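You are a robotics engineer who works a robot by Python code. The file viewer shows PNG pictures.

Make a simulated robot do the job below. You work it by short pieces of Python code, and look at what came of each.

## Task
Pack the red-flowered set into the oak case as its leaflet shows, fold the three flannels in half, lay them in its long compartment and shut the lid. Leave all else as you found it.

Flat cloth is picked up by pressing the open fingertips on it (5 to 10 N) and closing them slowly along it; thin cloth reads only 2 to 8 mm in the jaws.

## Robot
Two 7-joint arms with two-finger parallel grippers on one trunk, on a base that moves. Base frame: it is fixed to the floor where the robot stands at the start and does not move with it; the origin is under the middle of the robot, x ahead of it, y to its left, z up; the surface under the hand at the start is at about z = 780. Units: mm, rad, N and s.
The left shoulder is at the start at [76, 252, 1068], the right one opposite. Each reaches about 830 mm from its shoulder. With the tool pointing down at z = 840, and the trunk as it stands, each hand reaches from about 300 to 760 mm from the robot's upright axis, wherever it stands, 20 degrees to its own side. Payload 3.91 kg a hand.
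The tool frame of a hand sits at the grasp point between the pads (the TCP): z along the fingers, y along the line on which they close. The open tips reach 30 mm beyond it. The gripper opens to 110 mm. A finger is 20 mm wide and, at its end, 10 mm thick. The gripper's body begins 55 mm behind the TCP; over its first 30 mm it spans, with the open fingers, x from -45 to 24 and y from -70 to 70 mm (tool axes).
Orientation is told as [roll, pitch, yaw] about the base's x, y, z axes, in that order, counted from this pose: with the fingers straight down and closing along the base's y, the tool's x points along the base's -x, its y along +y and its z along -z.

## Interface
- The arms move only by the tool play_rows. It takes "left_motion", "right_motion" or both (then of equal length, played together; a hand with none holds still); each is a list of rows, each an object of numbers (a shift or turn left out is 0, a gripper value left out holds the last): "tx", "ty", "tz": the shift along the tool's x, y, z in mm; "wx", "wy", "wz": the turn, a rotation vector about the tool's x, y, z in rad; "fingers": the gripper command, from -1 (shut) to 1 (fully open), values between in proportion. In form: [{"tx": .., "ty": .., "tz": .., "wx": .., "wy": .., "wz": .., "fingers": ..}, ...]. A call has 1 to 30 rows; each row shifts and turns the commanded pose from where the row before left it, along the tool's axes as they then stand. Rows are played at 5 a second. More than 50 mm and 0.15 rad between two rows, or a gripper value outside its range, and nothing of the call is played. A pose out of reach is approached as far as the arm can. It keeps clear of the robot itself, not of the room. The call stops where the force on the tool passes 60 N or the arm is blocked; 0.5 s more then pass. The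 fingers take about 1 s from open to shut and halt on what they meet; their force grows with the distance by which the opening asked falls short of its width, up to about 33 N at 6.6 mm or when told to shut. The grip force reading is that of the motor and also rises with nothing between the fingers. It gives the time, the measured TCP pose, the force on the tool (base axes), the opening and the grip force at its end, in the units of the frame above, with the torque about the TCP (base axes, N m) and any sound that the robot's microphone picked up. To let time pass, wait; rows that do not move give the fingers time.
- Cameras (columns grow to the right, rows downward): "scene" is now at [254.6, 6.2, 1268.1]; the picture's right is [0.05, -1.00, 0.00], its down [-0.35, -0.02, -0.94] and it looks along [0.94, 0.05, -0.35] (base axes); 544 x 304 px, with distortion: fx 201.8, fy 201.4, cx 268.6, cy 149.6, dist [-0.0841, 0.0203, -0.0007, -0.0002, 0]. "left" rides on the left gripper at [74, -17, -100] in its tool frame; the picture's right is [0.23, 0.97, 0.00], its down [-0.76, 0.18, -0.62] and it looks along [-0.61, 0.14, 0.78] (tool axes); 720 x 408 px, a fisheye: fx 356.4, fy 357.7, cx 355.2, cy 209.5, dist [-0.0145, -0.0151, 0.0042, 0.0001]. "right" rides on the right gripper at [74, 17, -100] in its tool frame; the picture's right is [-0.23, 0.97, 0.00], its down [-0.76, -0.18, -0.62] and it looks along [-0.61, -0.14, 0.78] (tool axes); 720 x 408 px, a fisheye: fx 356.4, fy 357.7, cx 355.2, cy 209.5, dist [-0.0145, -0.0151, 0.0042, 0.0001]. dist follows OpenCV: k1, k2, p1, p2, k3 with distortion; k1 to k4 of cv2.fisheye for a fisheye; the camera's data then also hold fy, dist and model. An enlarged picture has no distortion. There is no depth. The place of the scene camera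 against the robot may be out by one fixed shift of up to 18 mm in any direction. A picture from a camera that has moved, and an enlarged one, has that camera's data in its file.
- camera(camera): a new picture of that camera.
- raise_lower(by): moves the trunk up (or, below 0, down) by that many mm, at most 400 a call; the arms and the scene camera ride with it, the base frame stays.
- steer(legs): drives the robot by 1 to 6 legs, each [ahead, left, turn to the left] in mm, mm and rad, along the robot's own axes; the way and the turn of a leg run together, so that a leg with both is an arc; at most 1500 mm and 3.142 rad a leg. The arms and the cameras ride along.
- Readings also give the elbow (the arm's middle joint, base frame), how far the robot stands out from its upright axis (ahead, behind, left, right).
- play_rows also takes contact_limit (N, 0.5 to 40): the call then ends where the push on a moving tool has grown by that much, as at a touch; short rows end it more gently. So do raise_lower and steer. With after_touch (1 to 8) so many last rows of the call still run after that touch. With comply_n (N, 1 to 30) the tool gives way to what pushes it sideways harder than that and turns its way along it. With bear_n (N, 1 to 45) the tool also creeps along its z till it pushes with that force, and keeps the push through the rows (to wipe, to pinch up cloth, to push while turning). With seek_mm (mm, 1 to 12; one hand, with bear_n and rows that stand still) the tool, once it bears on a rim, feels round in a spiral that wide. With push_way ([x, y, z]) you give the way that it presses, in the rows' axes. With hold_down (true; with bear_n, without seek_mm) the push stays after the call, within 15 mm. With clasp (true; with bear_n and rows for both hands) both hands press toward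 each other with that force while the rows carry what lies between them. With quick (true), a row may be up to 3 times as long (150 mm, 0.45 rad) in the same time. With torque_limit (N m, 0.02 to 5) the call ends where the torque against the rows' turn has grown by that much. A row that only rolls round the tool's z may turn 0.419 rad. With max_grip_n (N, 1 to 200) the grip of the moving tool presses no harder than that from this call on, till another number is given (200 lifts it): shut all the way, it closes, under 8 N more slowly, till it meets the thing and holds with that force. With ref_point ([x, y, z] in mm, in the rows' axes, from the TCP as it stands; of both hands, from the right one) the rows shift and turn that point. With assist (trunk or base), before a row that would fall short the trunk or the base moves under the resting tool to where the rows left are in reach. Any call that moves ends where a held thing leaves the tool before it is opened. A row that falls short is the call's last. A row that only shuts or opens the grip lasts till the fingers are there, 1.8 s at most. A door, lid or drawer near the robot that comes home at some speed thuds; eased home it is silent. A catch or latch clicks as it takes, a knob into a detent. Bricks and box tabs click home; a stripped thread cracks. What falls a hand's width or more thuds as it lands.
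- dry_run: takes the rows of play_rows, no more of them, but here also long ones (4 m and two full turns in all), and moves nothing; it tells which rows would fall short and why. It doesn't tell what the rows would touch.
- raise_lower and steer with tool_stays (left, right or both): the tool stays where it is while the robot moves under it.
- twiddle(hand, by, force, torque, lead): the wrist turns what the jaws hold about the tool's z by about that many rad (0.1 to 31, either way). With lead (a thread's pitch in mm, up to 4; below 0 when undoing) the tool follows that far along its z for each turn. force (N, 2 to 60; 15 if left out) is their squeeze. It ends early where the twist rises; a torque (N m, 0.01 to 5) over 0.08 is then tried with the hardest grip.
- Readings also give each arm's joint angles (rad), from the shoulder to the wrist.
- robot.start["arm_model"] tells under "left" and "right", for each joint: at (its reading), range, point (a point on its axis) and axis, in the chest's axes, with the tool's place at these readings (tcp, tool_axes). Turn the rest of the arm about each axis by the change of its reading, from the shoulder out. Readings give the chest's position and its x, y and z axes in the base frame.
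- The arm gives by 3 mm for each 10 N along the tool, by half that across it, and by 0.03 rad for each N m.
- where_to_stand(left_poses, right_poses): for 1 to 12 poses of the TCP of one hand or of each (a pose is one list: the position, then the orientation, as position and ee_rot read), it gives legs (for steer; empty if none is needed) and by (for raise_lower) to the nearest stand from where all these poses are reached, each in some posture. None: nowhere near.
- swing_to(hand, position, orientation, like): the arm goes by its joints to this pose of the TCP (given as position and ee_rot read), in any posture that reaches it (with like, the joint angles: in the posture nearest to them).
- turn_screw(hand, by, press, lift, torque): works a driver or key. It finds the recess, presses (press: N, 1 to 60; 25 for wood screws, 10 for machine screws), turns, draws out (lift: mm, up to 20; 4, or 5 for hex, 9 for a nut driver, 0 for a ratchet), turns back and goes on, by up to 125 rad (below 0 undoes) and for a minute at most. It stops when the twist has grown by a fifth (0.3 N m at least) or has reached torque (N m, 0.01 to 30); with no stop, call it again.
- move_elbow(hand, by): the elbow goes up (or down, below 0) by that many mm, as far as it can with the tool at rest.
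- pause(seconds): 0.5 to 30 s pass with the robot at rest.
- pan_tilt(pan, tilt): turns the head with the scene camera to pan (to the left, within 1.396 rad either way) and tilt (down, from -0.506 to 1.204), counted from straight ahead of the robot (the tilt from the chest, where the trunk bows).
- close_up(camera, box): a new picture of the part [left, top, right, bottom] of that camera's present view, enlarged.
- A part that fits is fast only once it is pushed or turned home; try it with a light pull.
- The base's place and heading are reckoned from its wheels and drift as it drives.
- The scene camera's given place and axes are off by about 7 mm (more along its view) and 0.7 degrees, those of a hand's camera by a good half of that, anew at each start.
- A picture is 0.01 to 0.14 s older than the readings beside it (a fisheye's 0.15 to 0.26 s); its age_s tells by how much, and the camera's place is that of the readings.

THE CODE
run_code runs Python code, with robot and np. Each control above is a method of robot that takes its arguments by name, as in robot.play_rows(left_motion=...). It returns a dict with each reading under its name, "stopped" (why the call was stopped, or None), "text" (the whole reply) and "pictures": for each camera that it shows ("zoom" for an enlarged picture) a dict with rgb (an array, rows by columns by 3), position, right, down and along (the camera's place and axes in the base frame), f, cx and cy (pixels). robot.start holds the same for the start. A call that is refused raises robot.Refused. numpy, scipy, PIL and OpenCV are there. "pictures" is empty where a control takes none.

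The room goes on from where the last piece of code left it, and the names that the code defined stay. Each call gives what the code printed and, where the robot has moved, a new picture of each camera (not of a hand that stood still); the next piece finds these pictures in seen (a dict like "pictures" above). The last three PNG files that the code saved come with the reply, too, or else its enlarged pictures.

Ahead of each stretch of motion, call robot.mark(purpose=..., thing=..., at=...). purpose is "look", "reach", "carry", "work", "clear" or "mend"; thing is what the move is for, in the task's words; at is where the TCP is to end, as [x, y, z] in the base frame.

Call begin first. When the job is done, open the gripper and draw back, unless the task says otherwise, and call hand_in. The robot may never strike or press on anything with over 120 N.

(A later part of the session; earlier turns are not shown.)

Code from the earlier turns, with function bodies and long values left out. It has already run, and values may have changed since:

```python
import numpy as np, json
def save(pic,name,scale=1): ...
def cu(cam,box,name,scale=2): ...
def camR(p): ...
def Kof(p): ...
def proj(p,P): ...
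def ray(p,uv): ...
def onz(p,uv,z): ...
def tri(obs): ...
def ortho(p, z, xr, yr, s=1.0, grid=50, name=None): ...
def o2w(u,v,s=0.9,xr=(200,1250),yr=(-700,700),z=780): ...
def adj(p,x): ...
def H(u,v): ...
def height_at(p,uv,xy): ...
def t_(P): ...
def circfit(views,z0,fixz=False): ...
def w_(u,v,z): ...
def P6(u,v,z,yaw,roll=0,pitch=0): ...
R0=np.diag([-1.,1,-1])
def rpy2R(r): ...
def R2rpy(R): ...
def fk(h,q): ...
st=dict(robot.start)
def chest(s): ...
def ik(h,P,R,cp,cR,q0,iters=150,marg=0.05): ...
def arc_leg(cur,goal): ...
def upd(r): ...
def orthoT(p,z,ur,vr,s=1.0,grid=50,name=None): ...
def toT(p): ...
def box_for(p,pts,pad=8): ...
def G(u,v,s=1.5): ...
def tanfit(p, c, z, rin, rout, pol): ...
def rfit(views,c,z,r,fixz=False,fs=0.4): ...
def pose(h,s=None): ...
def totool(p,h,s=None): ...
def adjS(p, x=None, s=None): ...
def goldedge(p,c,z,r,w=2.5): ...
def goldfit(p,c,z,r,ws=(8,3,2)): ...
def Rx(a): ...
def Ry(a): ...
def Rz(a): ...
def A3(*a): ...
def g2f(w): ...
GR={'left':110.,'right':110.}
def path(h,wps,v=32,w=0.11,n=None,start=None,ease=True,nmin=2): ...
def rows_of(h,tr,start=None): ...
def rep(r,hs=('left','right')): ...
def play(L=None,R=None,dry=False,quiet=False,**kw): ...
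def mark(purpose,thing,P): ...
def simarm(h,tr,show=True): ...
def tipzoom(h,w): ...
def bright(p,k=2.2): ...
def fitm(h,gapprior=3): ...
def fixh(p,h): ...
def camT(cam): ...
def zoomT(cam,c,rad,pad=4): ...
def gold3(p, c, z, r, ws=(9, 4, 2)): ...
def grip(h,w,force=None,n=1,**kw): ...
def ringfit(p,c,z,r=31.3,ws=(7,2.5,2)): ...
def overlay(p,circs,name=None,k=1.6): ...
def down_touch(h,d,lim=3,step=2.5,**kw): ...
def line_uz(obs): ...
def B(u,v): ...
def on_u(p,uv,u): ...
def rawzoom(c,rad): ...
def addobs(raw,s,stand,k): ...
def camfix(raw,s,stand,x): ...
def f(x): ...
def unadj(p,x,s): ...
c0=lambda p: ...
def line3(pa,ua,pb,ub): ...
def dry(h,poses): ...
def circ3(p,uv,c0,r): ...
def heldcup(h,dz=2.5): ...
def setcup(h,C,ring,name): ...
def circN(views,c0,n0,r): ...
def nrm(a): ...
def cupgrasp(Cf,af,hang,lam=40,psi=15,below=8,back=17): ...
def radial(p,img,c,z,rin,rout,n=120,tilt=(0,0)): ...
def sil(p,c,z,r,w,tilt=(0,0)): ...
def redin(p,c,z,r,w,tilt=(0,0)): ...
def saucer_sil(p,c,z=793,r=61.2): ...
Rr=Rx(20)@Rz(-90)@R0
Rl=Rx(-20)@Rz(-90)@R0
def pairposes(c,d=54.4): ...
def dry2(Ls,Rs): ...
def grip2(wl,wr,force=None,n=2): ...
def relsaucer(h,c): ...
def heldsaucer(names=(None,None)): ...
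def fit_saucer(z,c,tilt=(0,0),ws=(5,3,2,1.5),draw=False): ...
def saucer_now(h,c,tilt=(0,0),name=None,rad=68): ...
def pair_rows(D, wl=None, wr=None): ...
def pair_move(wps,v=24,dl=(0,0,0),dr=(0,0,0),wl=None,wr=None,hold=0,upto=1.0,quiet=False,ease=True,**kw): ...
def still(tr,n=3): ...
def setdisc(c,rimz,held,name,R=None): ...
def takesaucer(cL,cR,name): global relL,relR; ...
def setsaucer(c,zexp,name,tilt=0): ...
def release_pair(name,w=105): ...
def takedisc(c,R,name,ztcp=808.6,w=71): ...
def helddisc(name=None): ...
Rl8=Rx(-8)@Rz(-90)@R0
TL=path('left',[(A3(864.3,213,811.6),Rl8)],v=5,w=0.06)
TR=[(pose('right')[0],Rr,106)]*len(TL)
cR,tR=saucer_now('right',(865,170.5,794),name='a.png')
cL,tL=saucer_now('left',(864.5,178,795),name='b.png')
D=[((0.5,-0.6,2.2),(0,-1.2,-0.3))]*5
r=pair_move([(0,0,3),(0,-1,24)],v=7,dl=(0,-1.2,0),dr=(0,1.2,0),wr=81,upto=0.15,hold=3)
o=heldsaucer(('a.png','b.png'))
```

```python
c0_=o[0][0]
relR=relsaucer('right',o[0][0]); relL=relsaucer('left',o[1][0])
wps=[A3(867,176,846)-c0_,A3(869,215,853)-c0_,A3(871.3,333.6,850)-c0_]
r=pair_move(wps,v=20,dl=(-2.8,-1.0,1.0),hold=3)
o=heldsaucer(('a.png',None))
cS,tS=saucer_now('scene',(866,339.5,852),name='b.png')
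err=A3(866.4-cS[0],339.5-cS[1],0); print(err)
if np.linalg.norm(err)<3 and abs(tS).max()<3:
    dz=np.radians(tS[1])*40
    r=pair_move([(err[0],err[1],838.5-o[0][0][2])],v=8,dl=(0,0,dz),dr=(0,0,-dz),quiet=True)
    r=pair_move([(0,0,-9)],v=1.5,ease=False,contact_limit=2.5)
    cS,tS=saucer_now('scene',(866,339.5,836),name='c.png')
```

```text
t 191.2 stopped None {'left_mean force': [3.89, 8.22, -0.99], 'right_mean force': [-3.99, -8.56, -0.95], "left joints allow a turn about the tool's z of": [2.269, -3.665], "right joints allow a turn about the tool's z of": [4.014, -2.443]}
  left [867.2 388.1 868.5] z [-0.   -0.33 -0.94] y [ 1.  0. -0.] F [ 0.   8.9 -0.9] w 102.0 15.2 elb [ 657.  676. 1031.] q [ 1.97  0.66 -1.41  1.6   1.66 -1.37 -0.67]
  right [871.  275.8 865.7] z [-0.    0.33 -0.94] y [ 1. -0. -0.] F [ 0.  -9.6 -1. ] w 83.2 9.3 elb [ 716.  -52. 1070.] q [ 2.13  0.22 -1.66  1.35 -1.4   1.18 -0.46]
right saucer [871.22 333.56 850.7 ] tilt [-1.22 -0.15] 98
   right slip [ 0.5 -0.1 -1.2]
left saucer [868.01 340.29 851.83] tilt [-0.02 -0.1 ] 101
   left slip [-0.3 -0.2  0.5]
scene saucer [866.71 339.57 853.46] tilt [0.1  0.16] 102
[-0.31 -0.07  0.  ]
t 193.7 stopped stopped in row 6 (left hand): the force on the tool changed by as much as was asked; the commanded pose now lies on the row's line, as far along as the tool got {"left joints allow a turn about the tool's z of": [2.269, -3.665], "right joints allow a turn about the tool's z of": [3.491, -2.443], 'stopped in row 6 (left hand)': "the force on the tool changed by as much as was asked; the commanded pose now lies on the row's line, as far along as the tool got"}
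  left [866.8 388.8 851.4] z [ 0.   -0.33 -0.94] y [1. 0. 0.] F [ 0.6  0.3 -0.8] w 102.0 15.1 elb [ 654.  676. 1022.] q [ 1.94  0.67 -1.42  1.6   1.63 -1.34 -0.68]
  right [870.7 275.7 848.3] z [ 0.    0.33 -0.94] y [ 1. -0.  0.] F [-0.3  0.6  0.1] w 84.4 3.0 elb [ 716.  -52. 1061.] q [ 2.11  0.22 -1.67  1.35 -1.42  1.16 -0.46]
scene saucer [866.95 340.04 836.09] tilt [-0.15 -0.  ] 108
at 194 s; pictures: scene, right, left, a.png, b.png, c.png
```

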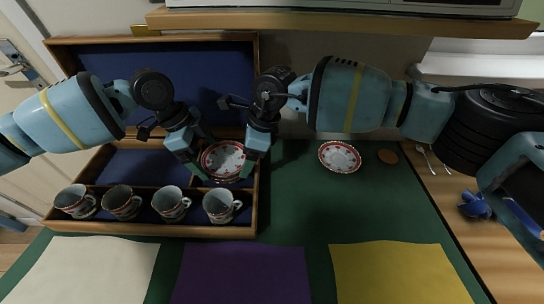

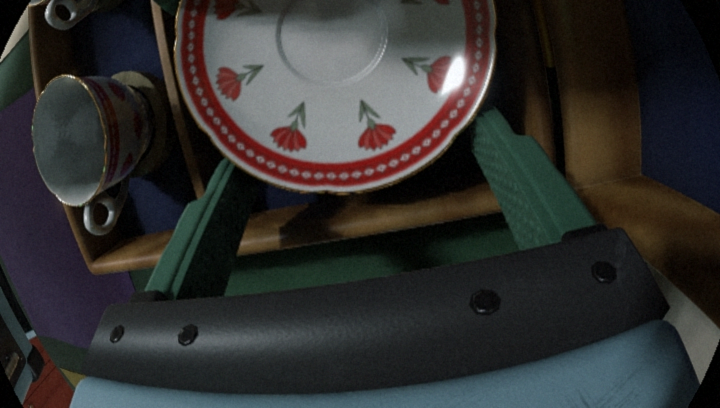

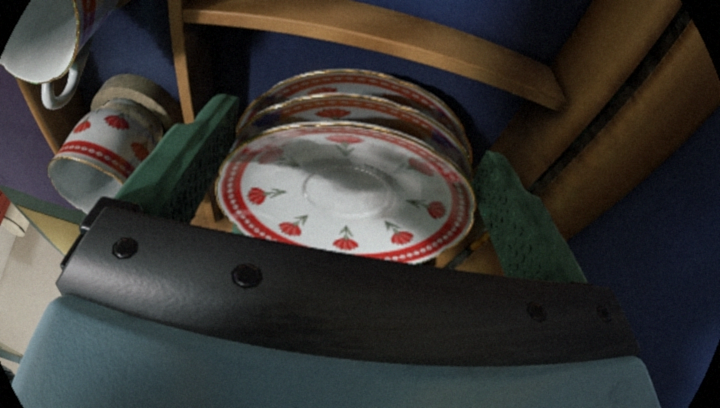

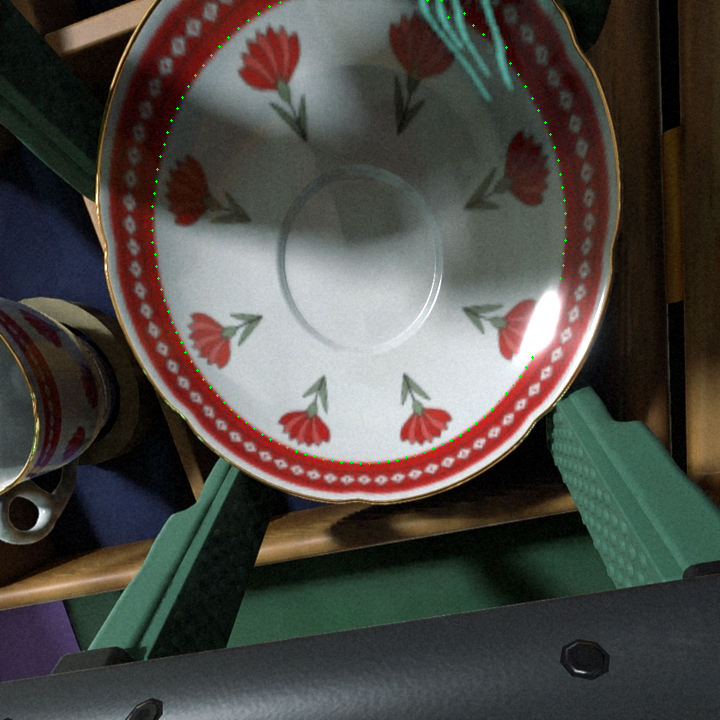

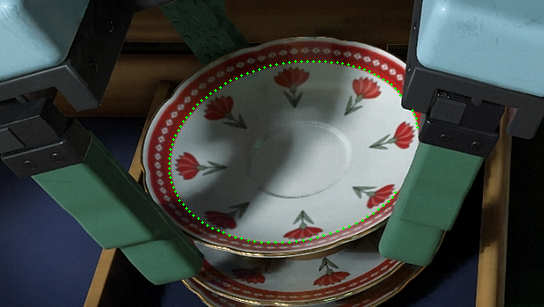

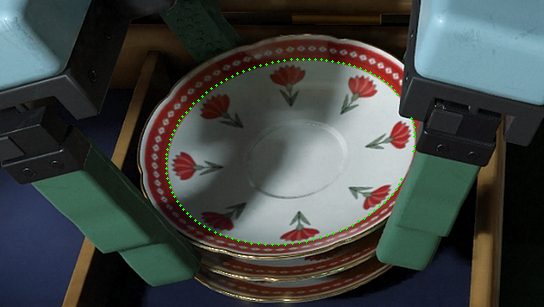

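```python
mark('clear','third saucer',pose('right')[0]+A3(0,0,25))
r=upd(robot.play_rows(left_motion=[{'fingers':g2f(106)},{'fingers':1.},{'tx':0.},{'tx':0.}],right_motion=[{'fingers':g2f(91)},{'fingers':g2f(98)},{'tx':0.},{'tx':0.}])); GR['left']=110; GR['right']=98; rep(r)
cS,tS=saucer_now('scene',(866,339.5,836))
RD3=Rz(-20)@Ry(-17)@R0; f3=A3(np.cos(np.radians(20)),-np.sin(np.radians(20)),0)
PL,_=pose('left'); PR,_=pose('right')
TL=path('left',[(PL+A3(0,6,26),Rl,110),(A3(850,470,898),Rl,110),(A3(810,560,905),Rl,110)],v=24)
Ph=A3(921.5,-129.5,836)-12*f3
TR=path('right',[(PR+A3(0,-5,22),Rr,98),(A3(855,180,862),Rz(10)@Rr,95),(A3(885,-60,848),RD3,80),(Ph,RD3,78)],v=34,w=0.12)
simarm('right',TR)
d=play(TL,TR,dry=True)
dry('right',[(Ph,RD3),(A3(860,100,870),RD3),(A3(866,335,880),RD3),(A3(866,335,855),RD3)]);
```

```text
t 195.4 stopped None {'left_mean force': [0.09, -0.78, -0.56], 'right_mean force': [-0.25, 0.3, -0.51], "left joints allow a turn about the tool's z of": [2.269, -3.665], "right joints allow a turn about the tool's z of": [3.491, -2.443]}
  left [866.6 388.3 851.2] z [ 0.   -0.33 -0.94] y [1. 0. 0.] F [ 0.4 -0.8 -0.6] w 109.6 0.1 elb [ 654.  676. 1022.] q [ 1.94  0.66 -1.42  1.6   1.64 -1.34 -0.67]
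  right [870.7 276.4 848.5] z [ 0.    0.33 -0.94] y [ 1. -0.  0.] F [-0.3  0.2 -0.6] w 97.6 0.0 elb [ 716.  -51. 1061.] q [ 2.11  0.22 -1.67  1.35 -1.42  1.16 -0.47]
scene saucer [866.03 339.38 836.42] tilt [0.04 0.03] 110
[871. 275. 858.] 0.1 [ 2.12  0.22 -1.66  1.36 -1.41  1.17 -0.47] elb [ 716.  -54. 1065.] wr [ 870.  212. 1037.]
[861. 224. 866.] 0.0 [ 2.12  0.37 -1.64  1.48 -1.37  1.2  -0.6 ] elb [ 706. -103. 1067.] wr [ 868.  159. 1045.]
[856. 137. 859.] 0.0 [ 2.14  0.56 -1.67  1.59 -1.4   1.29 -0.9 ] elb [ 684. -160. 1070.] wr [ 864.   89. 1043.]
[861.  73. 856.] 0.0 [ 2.18  0.66 -1.72  1.66 -1.5   1.35 -1.2 ] elb [ 667. -189. 1080.] wr [ 856.   53. 1045.]
[871.  12. 853.] 0.0 [ 2.21  0.76 -1.77  1.72 -1.65  1.36 -1.5 ] elb [ 647. -218. 1087.] wr [ 845.   15. 1042.]
[884. -56. 848.] 0.0 [ 2.24  0.89 -1.84  1.77 -1.82  1.29 -1.83] elb [ 617. -251. 1087.] wr [ 833.  -38. 1030.]
[ 907. -119.  837.] 0.0 [ 2.21  0.96 -1.85  1.64 -1.8   1.22 -2.04] elb [ 602. -265. 1081.] wr [ 855. -100. 1019.]
[ 910. -125.  836.] 0.1 [ 2.21  0.96 -1.85  1.62 -1.8   1.21 -2.06] elb [ 601. -266. 1080.] wr [ 858. -106. 1018.]
DRY 20 every row is in reach
DRY every row is in reach
at 195 s; pictures: scene, right, left, 472_zoom.png
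```

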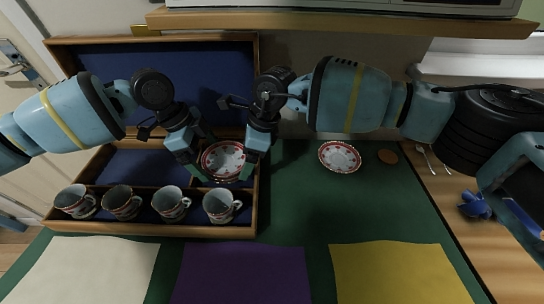

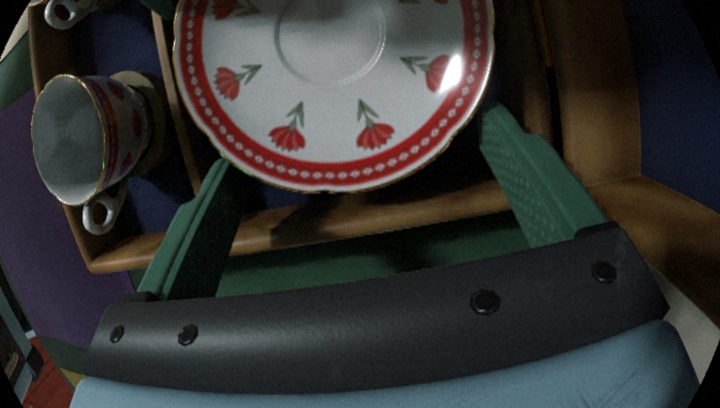

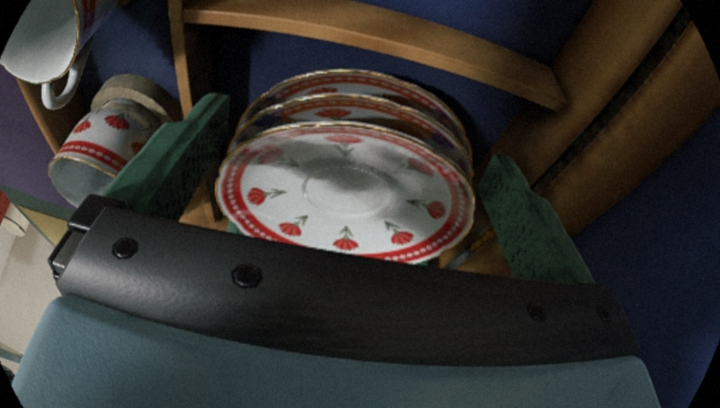

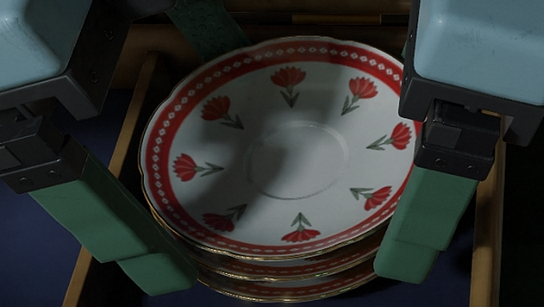

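```python
mark('reach','third cork disc',Ph)
r=play(TL,still(TR))
z=zoomT('right',(921.5,-128,785),45); xd,e=ringfit(z,(921.5,-128),784.7,29.5,(6,3,2)); print(xd,e); overlay(z,[xd],'a.png',k=2.5)
```

```text
t 200.1 stopped None {'left_mean force': [0.06, -0.9, -0.6], 'right_mean force': [-0.15, 0.55, -0.87], "left joints allow a turn about the tool's z of": [2.094, -3.84], "right joints allow a turn about the tool's z of": [5.061, -0.873]}
  left [809.8 559.8 904.8] z [-0.   -0.34 -0.94] y [ 1.  0. -0.] F [ 0.5 -0.8 -0.6] w 109.6 0.0 elb [ 546.  782. 1050.] q [ 1.96  1.13 -1.32  1.78  1.8  -1.48 -0.93]
  right [ 909.8 -125.8  836.5] z [ 0.27 -0.1  -0.96] y [ 0.34  0.94 -0.  ] F [-0.6  0.5 -0.6] w 78.0 0.1 elb [ 602. -266. 1080.] q [ 2.21  0.96 -1.84  1.61 -1.8   1.22 -2.06]
[ 919.71 -130.     30.91  784.7 ] 0.48
at 200 s; pictures: scene, right, left, a.png
```

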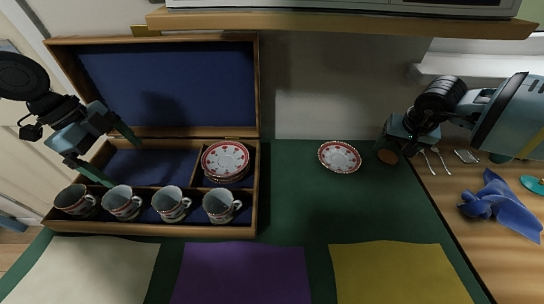

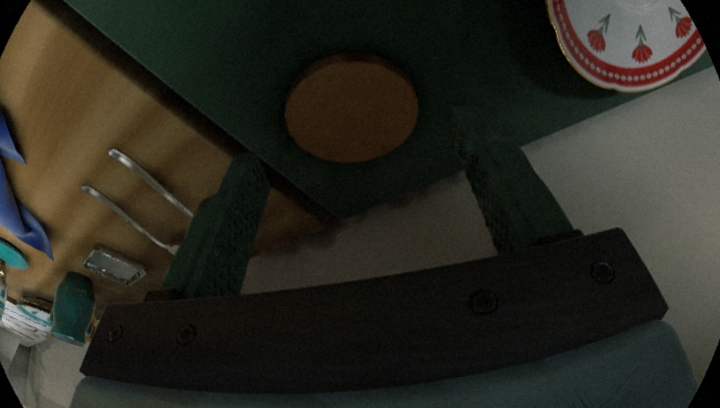

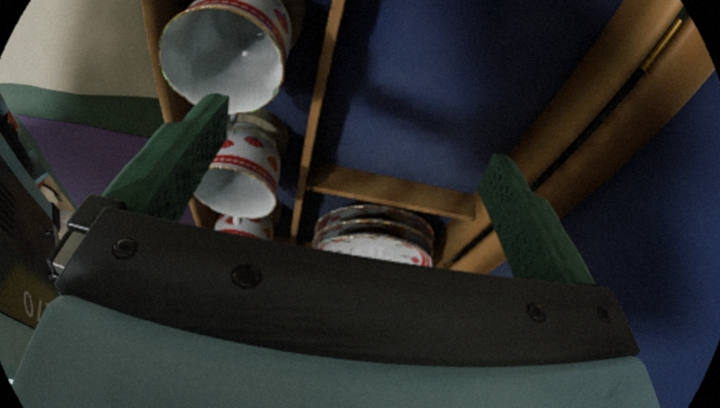

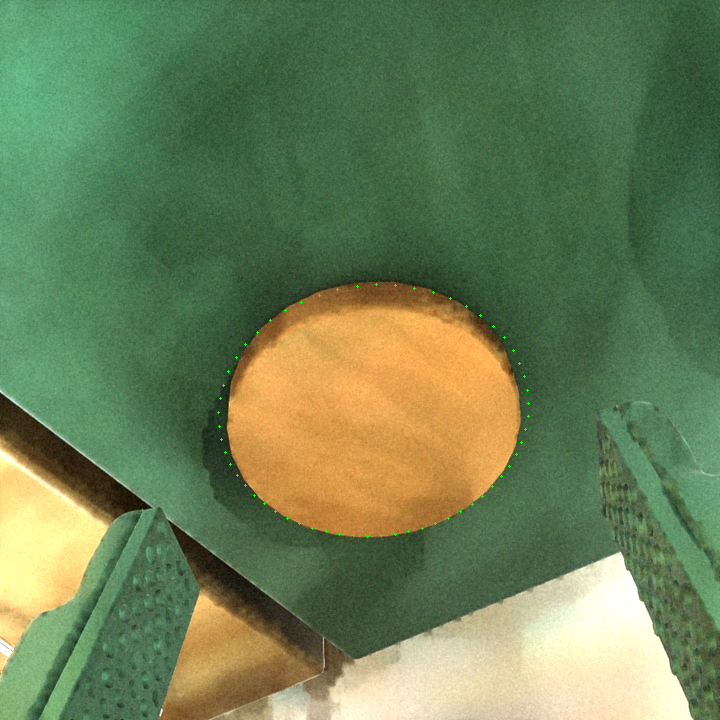

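```python
xd,e=rfit([(z,[(227,425),(370,537),(521,412),(375,303),(272,507),(480,498)])],(921,-130),784.7,29.5,True); print(xd,e)
cg=A3(xd[0],xd[1],0)-4.9*f3
ok=takedisc(cg[:2],RD3,'third cork disc',ztcp=810.0,w=72)
if ok:
    P,R=pose('right'); reld=R.T@(A3(xd[0],xd[1],784.7)-P); print(reld)
    hov=A3(871.3,333.6,878)-4.9*f3
    mark('carry','third cork disc',hov-A3(0,0,20))
    r=play(R=still(path('right',[(P+A3(-6,3,22),RD3),(A3(875,30,855),RD3),(A3(866,190,877),RD3),(hov,RD3)],v=30)))
    P,R=pose('right'); c=P+R@reld
    z=zoomT('right',c,40); x,e=ringfit(z,c,c[2],29.5,(2.5,1.5)); print('held disc',x,e,c); overlay(z,[x],'a.png')
    cR8,_=saucer_now('right',(871,333.6,833.5),name='b.png')
    zs=zoomT('scene',(866,339,845),75); save(zs,'c.png',2)
```

```text
[ 921.36 -130.84   29.53  784.7 ] 0.1
touch False [ 916.7  -129.36  809.8 ]
t 203.2 stopped None {'left_mean force': [0.08, -0.91, -0.61], 'right_mean force': [-0.32, 0.39, -0.67], "right joints allow a turn about the tool's z of": [5.061, -0.873]}
  right [ 916.7 -129.2  809.8] z [ 0.28 -0.1  -0.95] y [ 0.34  0.94 -0.  ] F [-0.5  0.4 -0.8] w 58.0 19.1 elb [ 606. -261. 1068.] q [ 2.15  0.94 -1.85  1.57 -1.83  1.16 -2.07]
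[ 2.77  0.07 25.42]
t 208.1 stopped None {'left_mean force': [0.12, -0.77, -0.62], 'right_mean force': [-0.2, 0.67, -0.49], "right joints allow a turn about the tool's z of": [4.538, -1.571]}
  right [865.  335.6 877.4] z [ 0.27 -0.1  -0.96] y [0.34 0.94 0.  ] F [-0.5  0.6 -0.5] w 58.0 19.0 elb [ 709.   65. 1091.] q [ 2.21 -0.14 -1.72  1.19 -1.73  1.49 -1.44]
held disc [868.5  333.95  29.13 852.27] 0.11 [869.53 334.16 852.27]
right saucer [871.87 333.05 834.32] tilt [-0.1 -0.1] 76
at 208 s; pictures: scene, right, a.png, b.png, c.png
```

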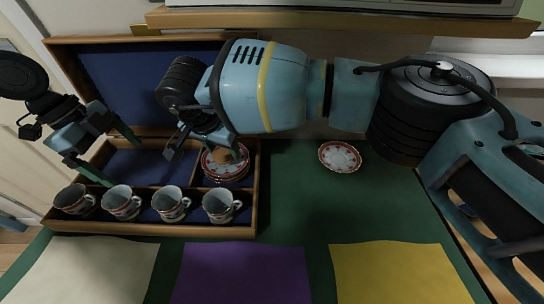

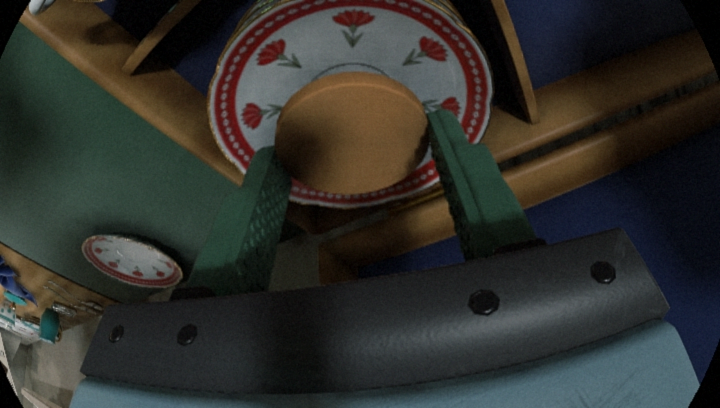

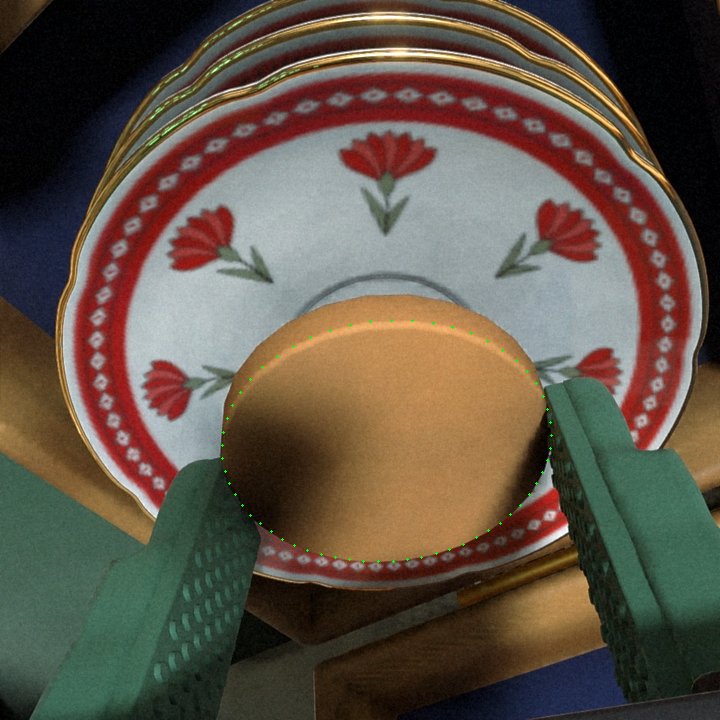

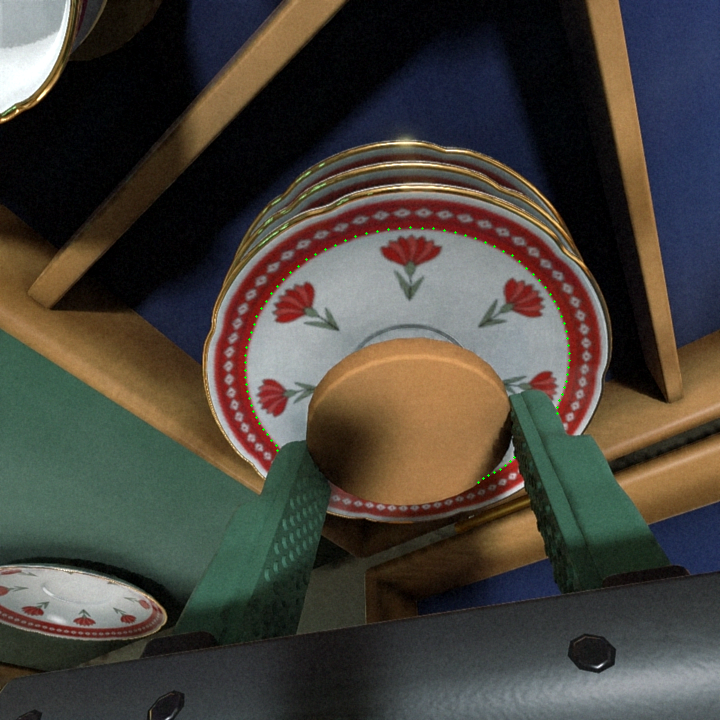

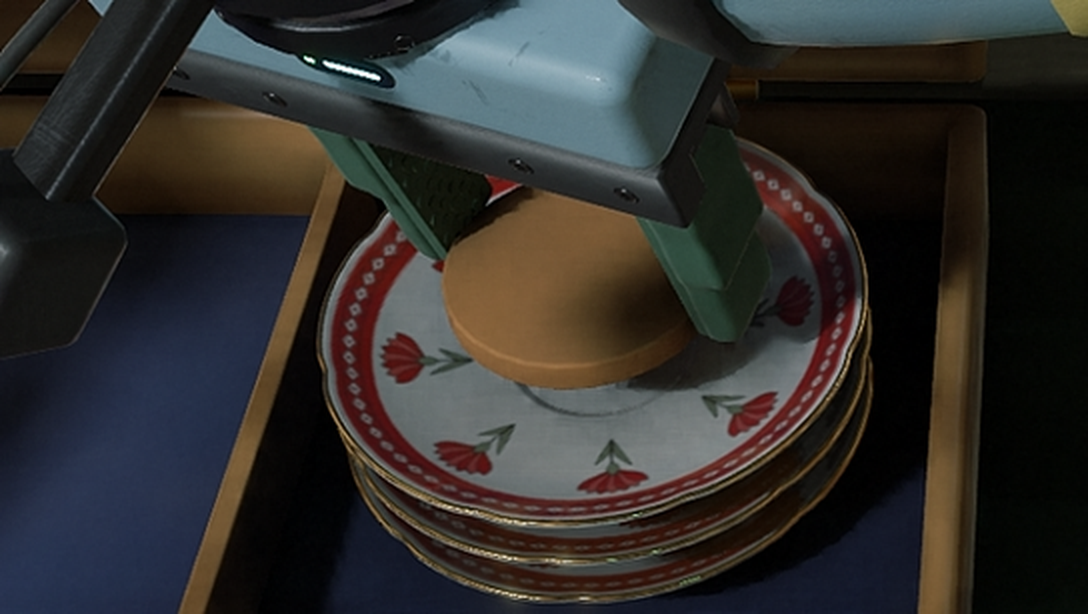

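```python
setdisc((871.8,333.1),835.7,(869.3,333.7),'third cork disc',RD3)
Rr25=Rz(-25)@Rr; a25=A3(np.sin(np.radians(25)),np.cos(np.radians(25)),0)
PR,_=pose('right')
PRh=A3(917,23.3,838)-57*a25; PLh=A3(864,147+56,845)
TR=path('right',[(PR+A3(-2,0,21),RD3,65),(A3(868,200,876),Rz(-15)@RD3,80),(A3(880,20,850),Rz(10)@Rr25,98),(PRh,Rr25,98)],v=32,w=0.125)
TLp=path('left',[(A3(845,430,898),Rl,110),(A3(860,280,890),Rl,110),(PLh,Rl,110)],v=26)
PL,RL_=pose('left'); TL=[(PL,RL_,110)]*6+TLp
n=max(len(TL),len(TR)); print(len(TL),len(TR),min(TL[min(i,len(TL)-1)][0][1]-TR[min(i,len(TR)-1)][0][1] for i in range(n)))
simarm('right',TR)
d=play(TL,TR,dry=True)
if 'every row' in d['text']:
    mark('reach','fourth saucer',PRh)
    r=play(still(TL),TR)
    cR,tR=saucer_now('right',(917,23.3,794),name='a.png')
    zs=zoomT('left',(867,340,835),70)
```

```text
touch True [866.97 334.78 857.9 ] 22.199999999999932
25 22 224.90549588013988
[866. 335. 867.] 0.0 [ 2.19 -0.14 -1.73  1.19 -1.75  1.47 -1.44] elb [ 709.   66. 1085.] wr [ 814.  354. 1048.]
[866. 306. 879.] 0.0 [ 2.22 -0.06 -1.72  1.28 -1.73  1.51 -1.35] elb [ 713.   40. 1094.] wr [ 815.  330. 1061.]
[868. 199. 876.] 0.0 [ 2.23  0.23 -1.74  1.54 -1.74  1.53 -1.19] elb [ 714.  -55. 1099.] wr [ 823.  231. 1058.]
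[870. 146. 872.] 0.0 [ 2.19  0.41 -1.69  1.6  -1.67  1.48 -1.  ] elb [ 702. -115. 1086.] wr [ 843.  158. 1060.]
[872. 107. 866.] 0.0 [ 2.14  0.56 -1.63  1.63 -1.6   1.41 -0.82] elb [ 683. -162. 1072.] wr [ 856.   93. 1055.]
[875.  66. 859.] 0.0 [ 2.08  0.71 -1.58  1.64 -1.53  1.32 -0.65] elb [ 657. -205. 1056.] wr [ 863.   25. 1044.]
[882.  11. 848.] 0.0 [ 2.02  0.87 -1.54  1.64 -1.47  1.22 -0.53] elb [ 623. -245. 1044.] wr [ 862.  -51. 1027.]
[893. -28. 838.] 0.1 [ 2.    0.92 -1.55  1.6  -1.49  1.18 -0.49] elb [ 609. -258. 1042.] wr [ 865.  -87. 1017.]
[893. -28. 838.] 0.1 [ 2.    0.92 -1.55  1.6  -1.49  1.18 -0.49] elb [ 609. -258. 1042.] wr [ 865.  -87. 1017.]
DRY 25 every row is in reach
t 217.2 stopped None {'left_mean force': [0.17, -0.9, -0.56], 'right_mean force': [-0.3, 0.53, -0.35], "left joints allow a turn about the tool's z of": [2.443, -3.491], "right joints allow a turn about the tool's z of": [3.491, -2.443]}
  left [864.6 202.9 844.9] z [ 0.   -0.34 -0.94] y [1. 0. 0.] F [ 0.7 -0.8 -0.5] w 109.6 0.1 elb [ 707.  533. 1015.] q [ 1.95  0.21 -1.45  1.36  1.53 -1.3  -0.45]
  right [892.7 -29.  839.8] z [ 0.14  0.31 -0.94] y [ 0.91 -0.42 -0.  ] F [-0.4  0.2 -0.2] w 98.0 0.1 elb [ 609. -257. 1041.] q [ 1.99  0.92 -1.53  1.59 -1.49  1.2  -0.49]
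right saucer [912.06  23.31 793.57] tilt [-0.33  0.05] 115
at 217 s; pictures: scene, right, left, a.png
```

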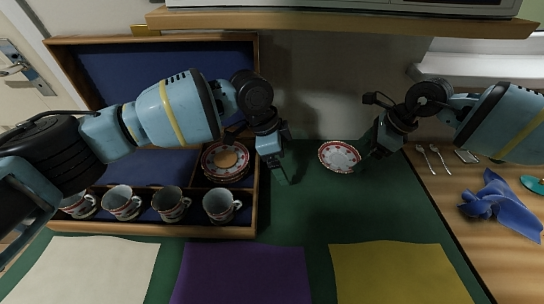

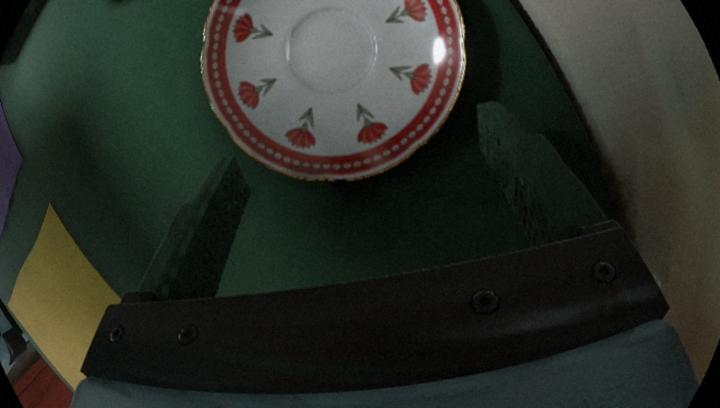

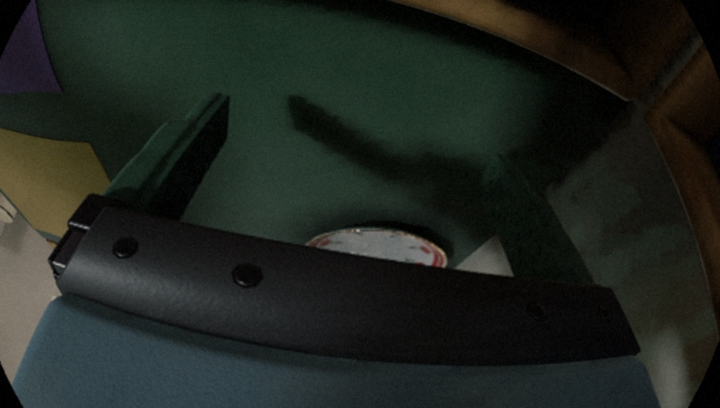

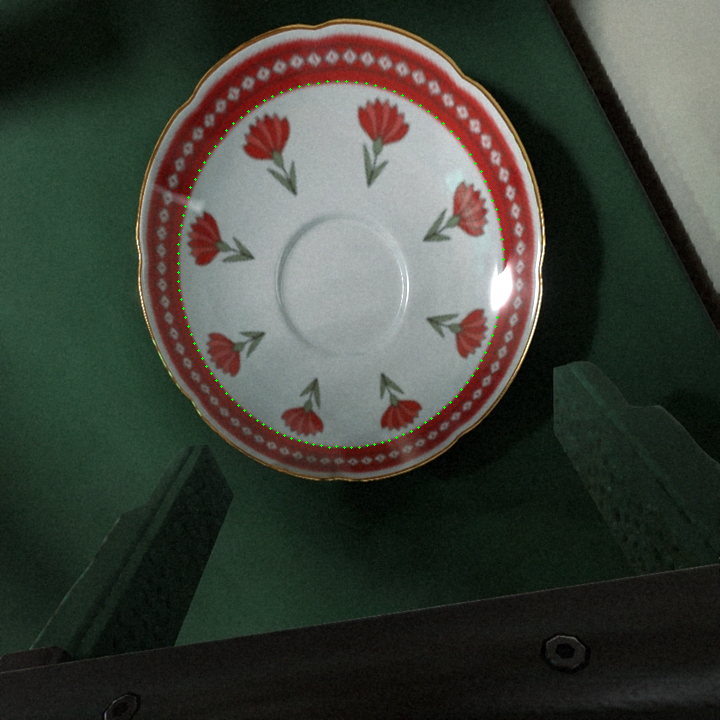

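```python
def axv(a): return A3(np.sin(np.radians(a)),np.cos(np.radians(a)),0)
c=A3(cR[0],cR[1],811.5)
mark('reach','fourth saucer',c-52*a25)
r=play(R=path('right',[(c-59*a25+A3(0,0,12),Rr25),(c-58*a25,Rr25)],v=10),quiet=True)
cT=A3(865,140,811.5)
mark('work','fourth saucer',cT-51*axv(0))
TR=path('right',[(c-51*a25+A3(0,3,0),Rr25),(A3(898,70,811.5)-51*axv(12),Rz(-12)@Rr),(A3(872,120,811.5)-51*axv(0),Rr),(cT-51*axv(0),Rr)],v=14,w=0.08)
r=play(R=still(TR))
cR,tR=saucer_now('right',(865,140,794),name='a.png'); cL,tL=saucer_now('left',(864,147,795),name='b.png')
```

```text
t 221.3 stopped None {'left_mean force': [0.17, -0.87, -0.57], 'right_mean force': [-0.17, 0.17, -0.71], "right joints allow a turn about the tool's z of": [3.665, -2.269]}
  right [865.4  88.6 811.4] z [-0.    0.34 -0.94] y [ 1.   -0.01 -0.  ] F [-0.3  0.2 -0.9] w 98.0 0.6 elb [ 656. -200. 1023.] q [ 1.96  0.7  -1.56  1.6  -1.48  1.21 -0.7 ]
right saucer [865.68 139.97 793.39] tilt [-1.18 -0.37] 115
left saucer [865.55 147.72 794.95] tilt [ 0.03 -0.22] 118
at 221 s; pictures: scene, right, a.png, b.png
```

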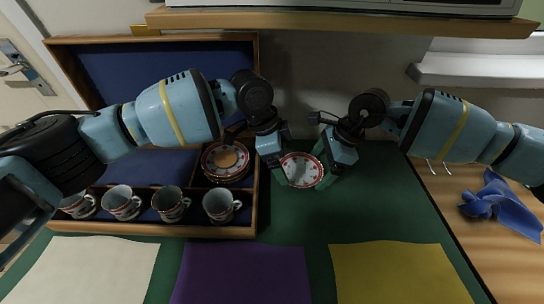

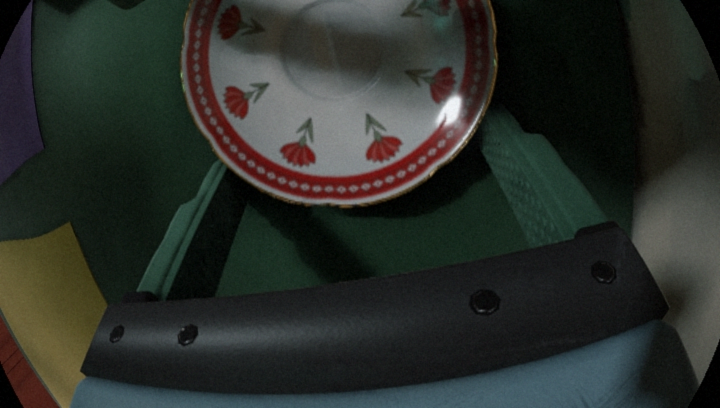

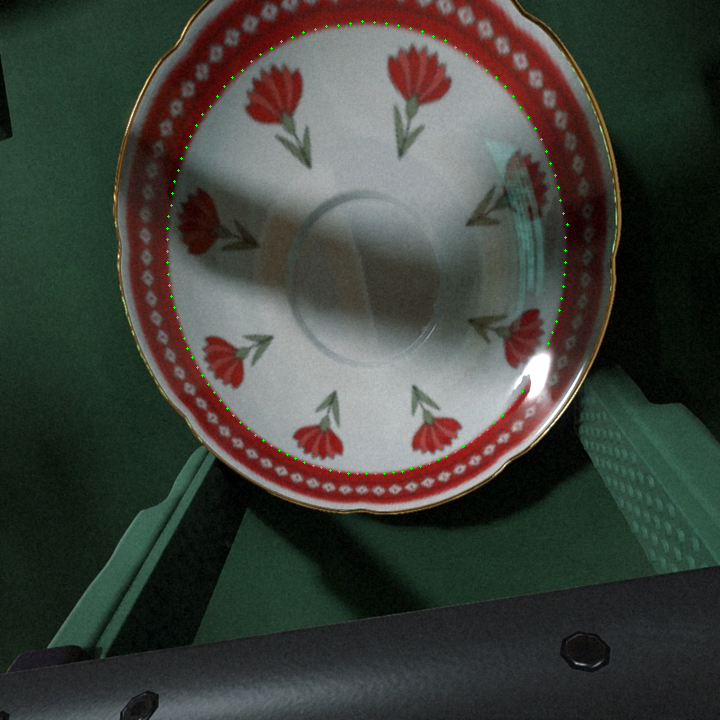

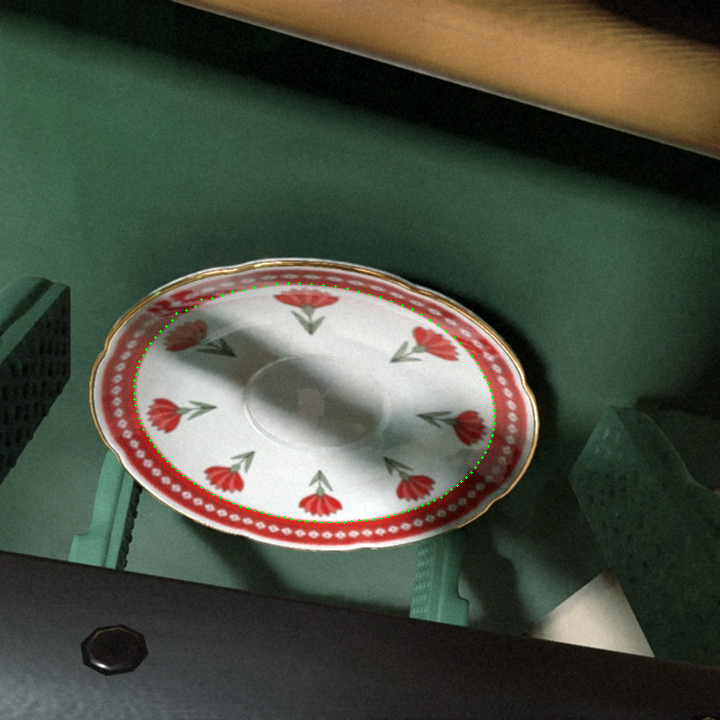

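```python
PL=pairposes(cL)[0]
mark('reach','fourth saucer',PL)
r=play(L=path('left',[(PL+A3(0,0,14),Rl),(PL,Rl)],n=6),contact_limit=5,quiet=True)
if not r['stopped']:
    rows=pair_rows([((0,-2,0),(0,0,0)),((0,-3.5,0),(0,0.5,0))]+[((0,-4,0),(0,1,0))]*5)
    rows['left_motion'][0]['fingers']=g2f(98); rows['left_motion'][3]['fingers']=g2f(86); rows['right_motion'][3]['fingers']=g2f(86); GR['left']=GR['right']=86
    r=upd(robot.play_rows(**rows,max_grip_n=15)); rep(r)
    relR=relsaucer('right',cR); relL=relsaucer('left',cL)
    if max(st['left_gripper_width'],st['right_gripper_width'])<103 and min(st['left_gripper_force'],st['right_gripper_force'])>5:
        mark('carry','fourth saucer',A3(871,280,865))
        r=pair_move([(0,0,26)],v=8,dl=(0,-1.5,0),dr=(0,1.5,0),upto=0.25,hold=3)
        o=heldsaucer(('a.png','b.png'))
```

```text
t 225.0 stopped None {'left_mean force': [2.71, 3.88, -0.23], 'right_mean force': [-2.8, -4.44, -0.61], "left joints allow a turn about the tool's z of": [2.443, -3.491], "right joints allow a turn about the tool's z of": [3.665, -2.269]}
  left [865.7 199.5 811.7] z [ 0.01 -0.34 -0.94] y [1.   0.   0.01] F [0.9 4.9 0.2] w 94.4 13.2 elb [ 705.  528. 1001.] q [ 1.92  0.19 -1.49  1.33  1.5  -1.25 -0.47]
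  right [865.5  87.6 811.2] z [-0.01  0.34 -0.94] y [ 1.   -0.   -0.01] F [-1.1 -5.2 -0.7] w 95.2 14.6 elb [ 656. -200. 1022.] q [ 1.96  0.7  -1.56  1.6  -1.48  1.22 -0.71]
t 226.6 stopped None {'left_mean force': [3.94, 7.62, -1.12], 'right_mean force': [-4.18, -8.0, -0.86], "left joints allow a turn about the tool's z of": [2.443, -3.491], "right joints allow a turn about the tool's z of": [3.665, -2.269]}
  left [865.5 199.7 837.1] z [ 0.01 -0.33 -0.94] y [ 1.   -0.    0.01] F [ 0.4  8.4 -1.4] w 94.4 12.7 elb [ 708.  528. 1013.] q [ 1.95  0.19 -1.46  1.35  1.52 -1.29 -0.46]
  right [865.5  87.9 836.8] z [-0.01  0.33 -0.94] y [ 1.   -0.   -0.01] F [-0.4 -8.9 -0.9] w 95.2 13.9 elb [ 657. -202. 1033.] q [ 1.99  0.7  -1.53  1.61 -1.46  1.26 -0.69]
right saucer [865.48 139.77 819.12] tilt [-0.89  0.14] 113
   right slip [-0.4 -0.2 -0.4]
left saucer [865.34 146.74 820.37] tilt [0.17 0.33] 89
   left slip [-1.2  0.1  0.1]
at 227 s; pictures: scene, right, left, a.png, b.png
```

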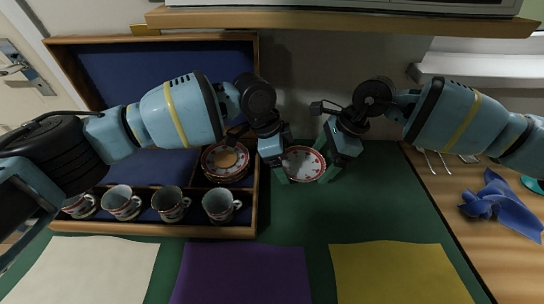

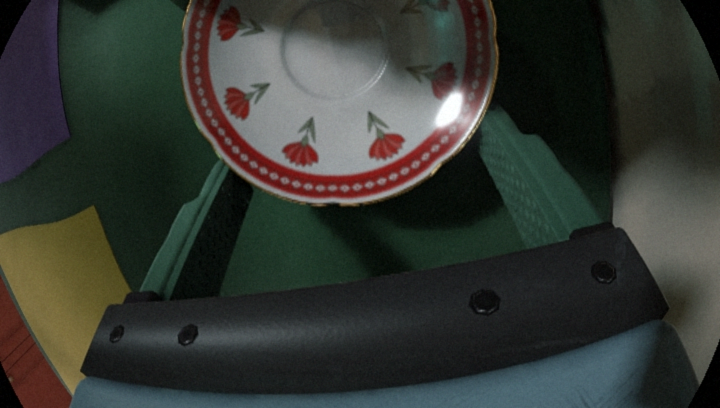

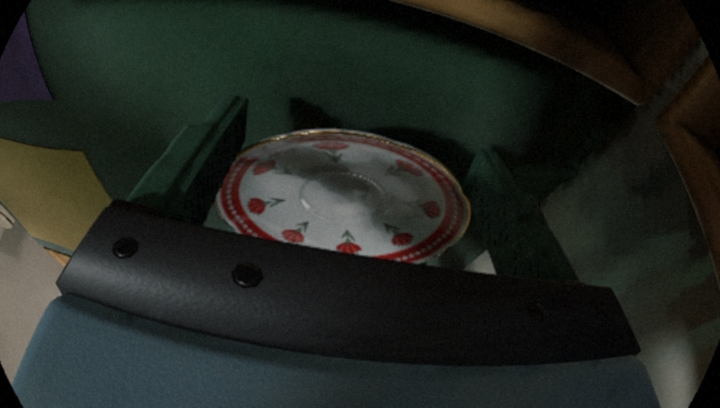

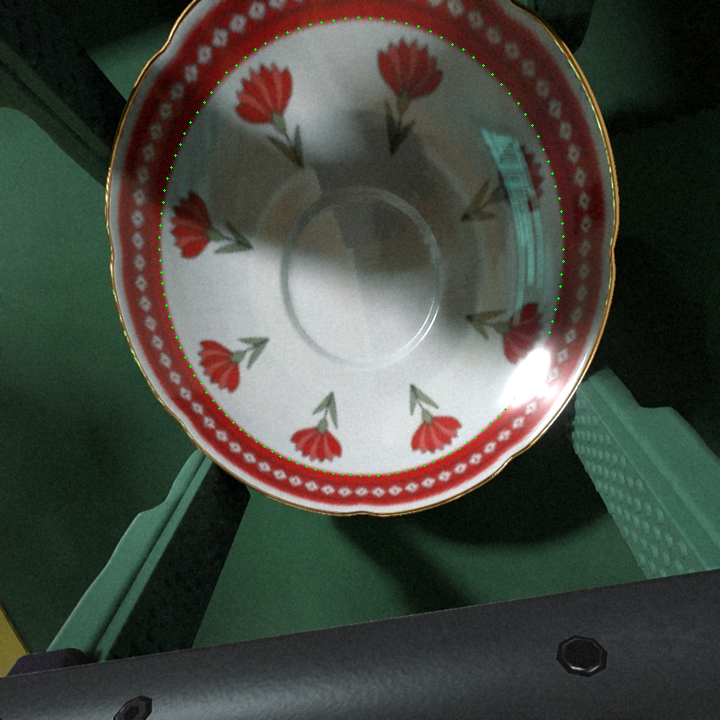

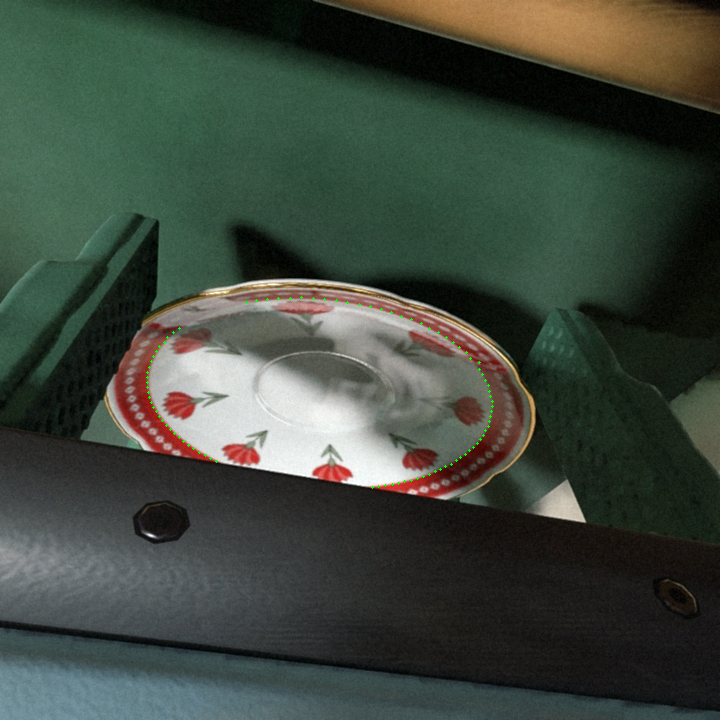

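```python
c0_=o[0][0]
relR=relsaucer('right',o[0][0]); relL=relsaucer('left',o[1][0])
wps=[A3(867,165,853)-c0_,A3(869,215,865)-c0_,A3(871.3,333.6,864)-c0_]
r=pair_move(wps,v=20,dl=(-3.4,-0.6,0.2),hold=3)
o=heldsaucer(('a.png',None))
cS,tS=saucer_now('scene',(866,339.5,866),name='b.png')
err=A3(866.4-cS[0],339.5-cS[1],0); print(err)
if np.linalg.norm(err)<3 and abs(tS).max()<3:
    dz=np.radians(tS[1])*40
    r=pair_move([(err[0],err[1],852.5-o[0][0][2])],v=8,dl=(0,0,dz),dr=(0,0,-dz),quiet=True)
    r=pair_move([(0,0,-9)],v=1.5,ease=False,contact_limit=2.5)
    cS,tS=saucer_now('scene',(866,339.5,851),name='c.png')
```

```text
t 230.1 stopped None {'left_mean force': [4.12, 7.02, -0.36], 'right_mean force': [-4.19, -7.47, -1.53], "left joints allow a turn about the tool's z of": [2.269, -3.665], "right joints allow a turn about the tool's z of": [3.491, -2.443]}
  left [868.4 392.9 882.9] z [ 0.   -0.34 -0.94] y [1. 0. 0.] F [ 0.9  7.8 -0.4] w 94.4 12.6 elb [ 655.  679. 1032.] q [ 1.98  0.67 -1.37  1.6   1.66 -1.41 -0.67]
  right [871.7 281.7 881.5] z [-0.01  0.33 -0.94] y [ 1.   -0.   -0.01] F [-0.7 -8.4 -1.6] w 95.2 13.4 elb [ 716.  -48. 1056.] q [ 2.08  0.2  -1.53  1.33 -1.46  1.29 -0.45]
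right saucer [871.77 333.66 864.37] tilt [-0.7  -0.55] 106
   right slip [ 0.3  0.1 -0.5]
left saucer [868.37 340.08 865.82] tilt [ 0.28 -0.58] 90
   left slip [ 0.4 -0.   0.4]
scene saucer [867.96 339.73 866.54] tilt [ 0.25 -0.17] 90
[-1.56 -0.23  0.  ]
t 232.5 stopped stopped in row 5 (right hand): the force on the tool changed by as much as was asked; the commanded pose now lies on the row's line, as far along as the tool got {"left joints allow a turn about the tool's z of": [2.269, -3.665], "right joints allow a turn about the tool's z of": [3.491, -2.443], 'stopped in row 5 (right hand)': "the force on the tool changed by as much as was asked; the commanded pose now lies on the row's line, as far along as the tool got"}
  left [867.  394.6 866. ] z [ 0.01 -0.33 -0.94] y [1.   0.   0.01] F [ 0.8  3.  -0.8] w 92.4 11.6 elb [ 653.  680. 1025.] q [ 1.94  0.68 -1.38  1.61  1.64 -1.38 -0.68]
  right [870.5 281.  865. ] z [-0.01  0.33 -0.94] y [ 1.   -0.   -0.01] F [-0.6 -3.7 -0.8] w 92.8 13.6 elb [ 716.  -48. 1051.] q [ 2.07  0.2  -1.56  1.33 -1.47  1.26 -0.46]
scene saucer [866.09 339.89 851.09] tilt [0.46 0.35] 91
at 232 s; pictures: scene, right, left, a.png, b.png, c.png
```

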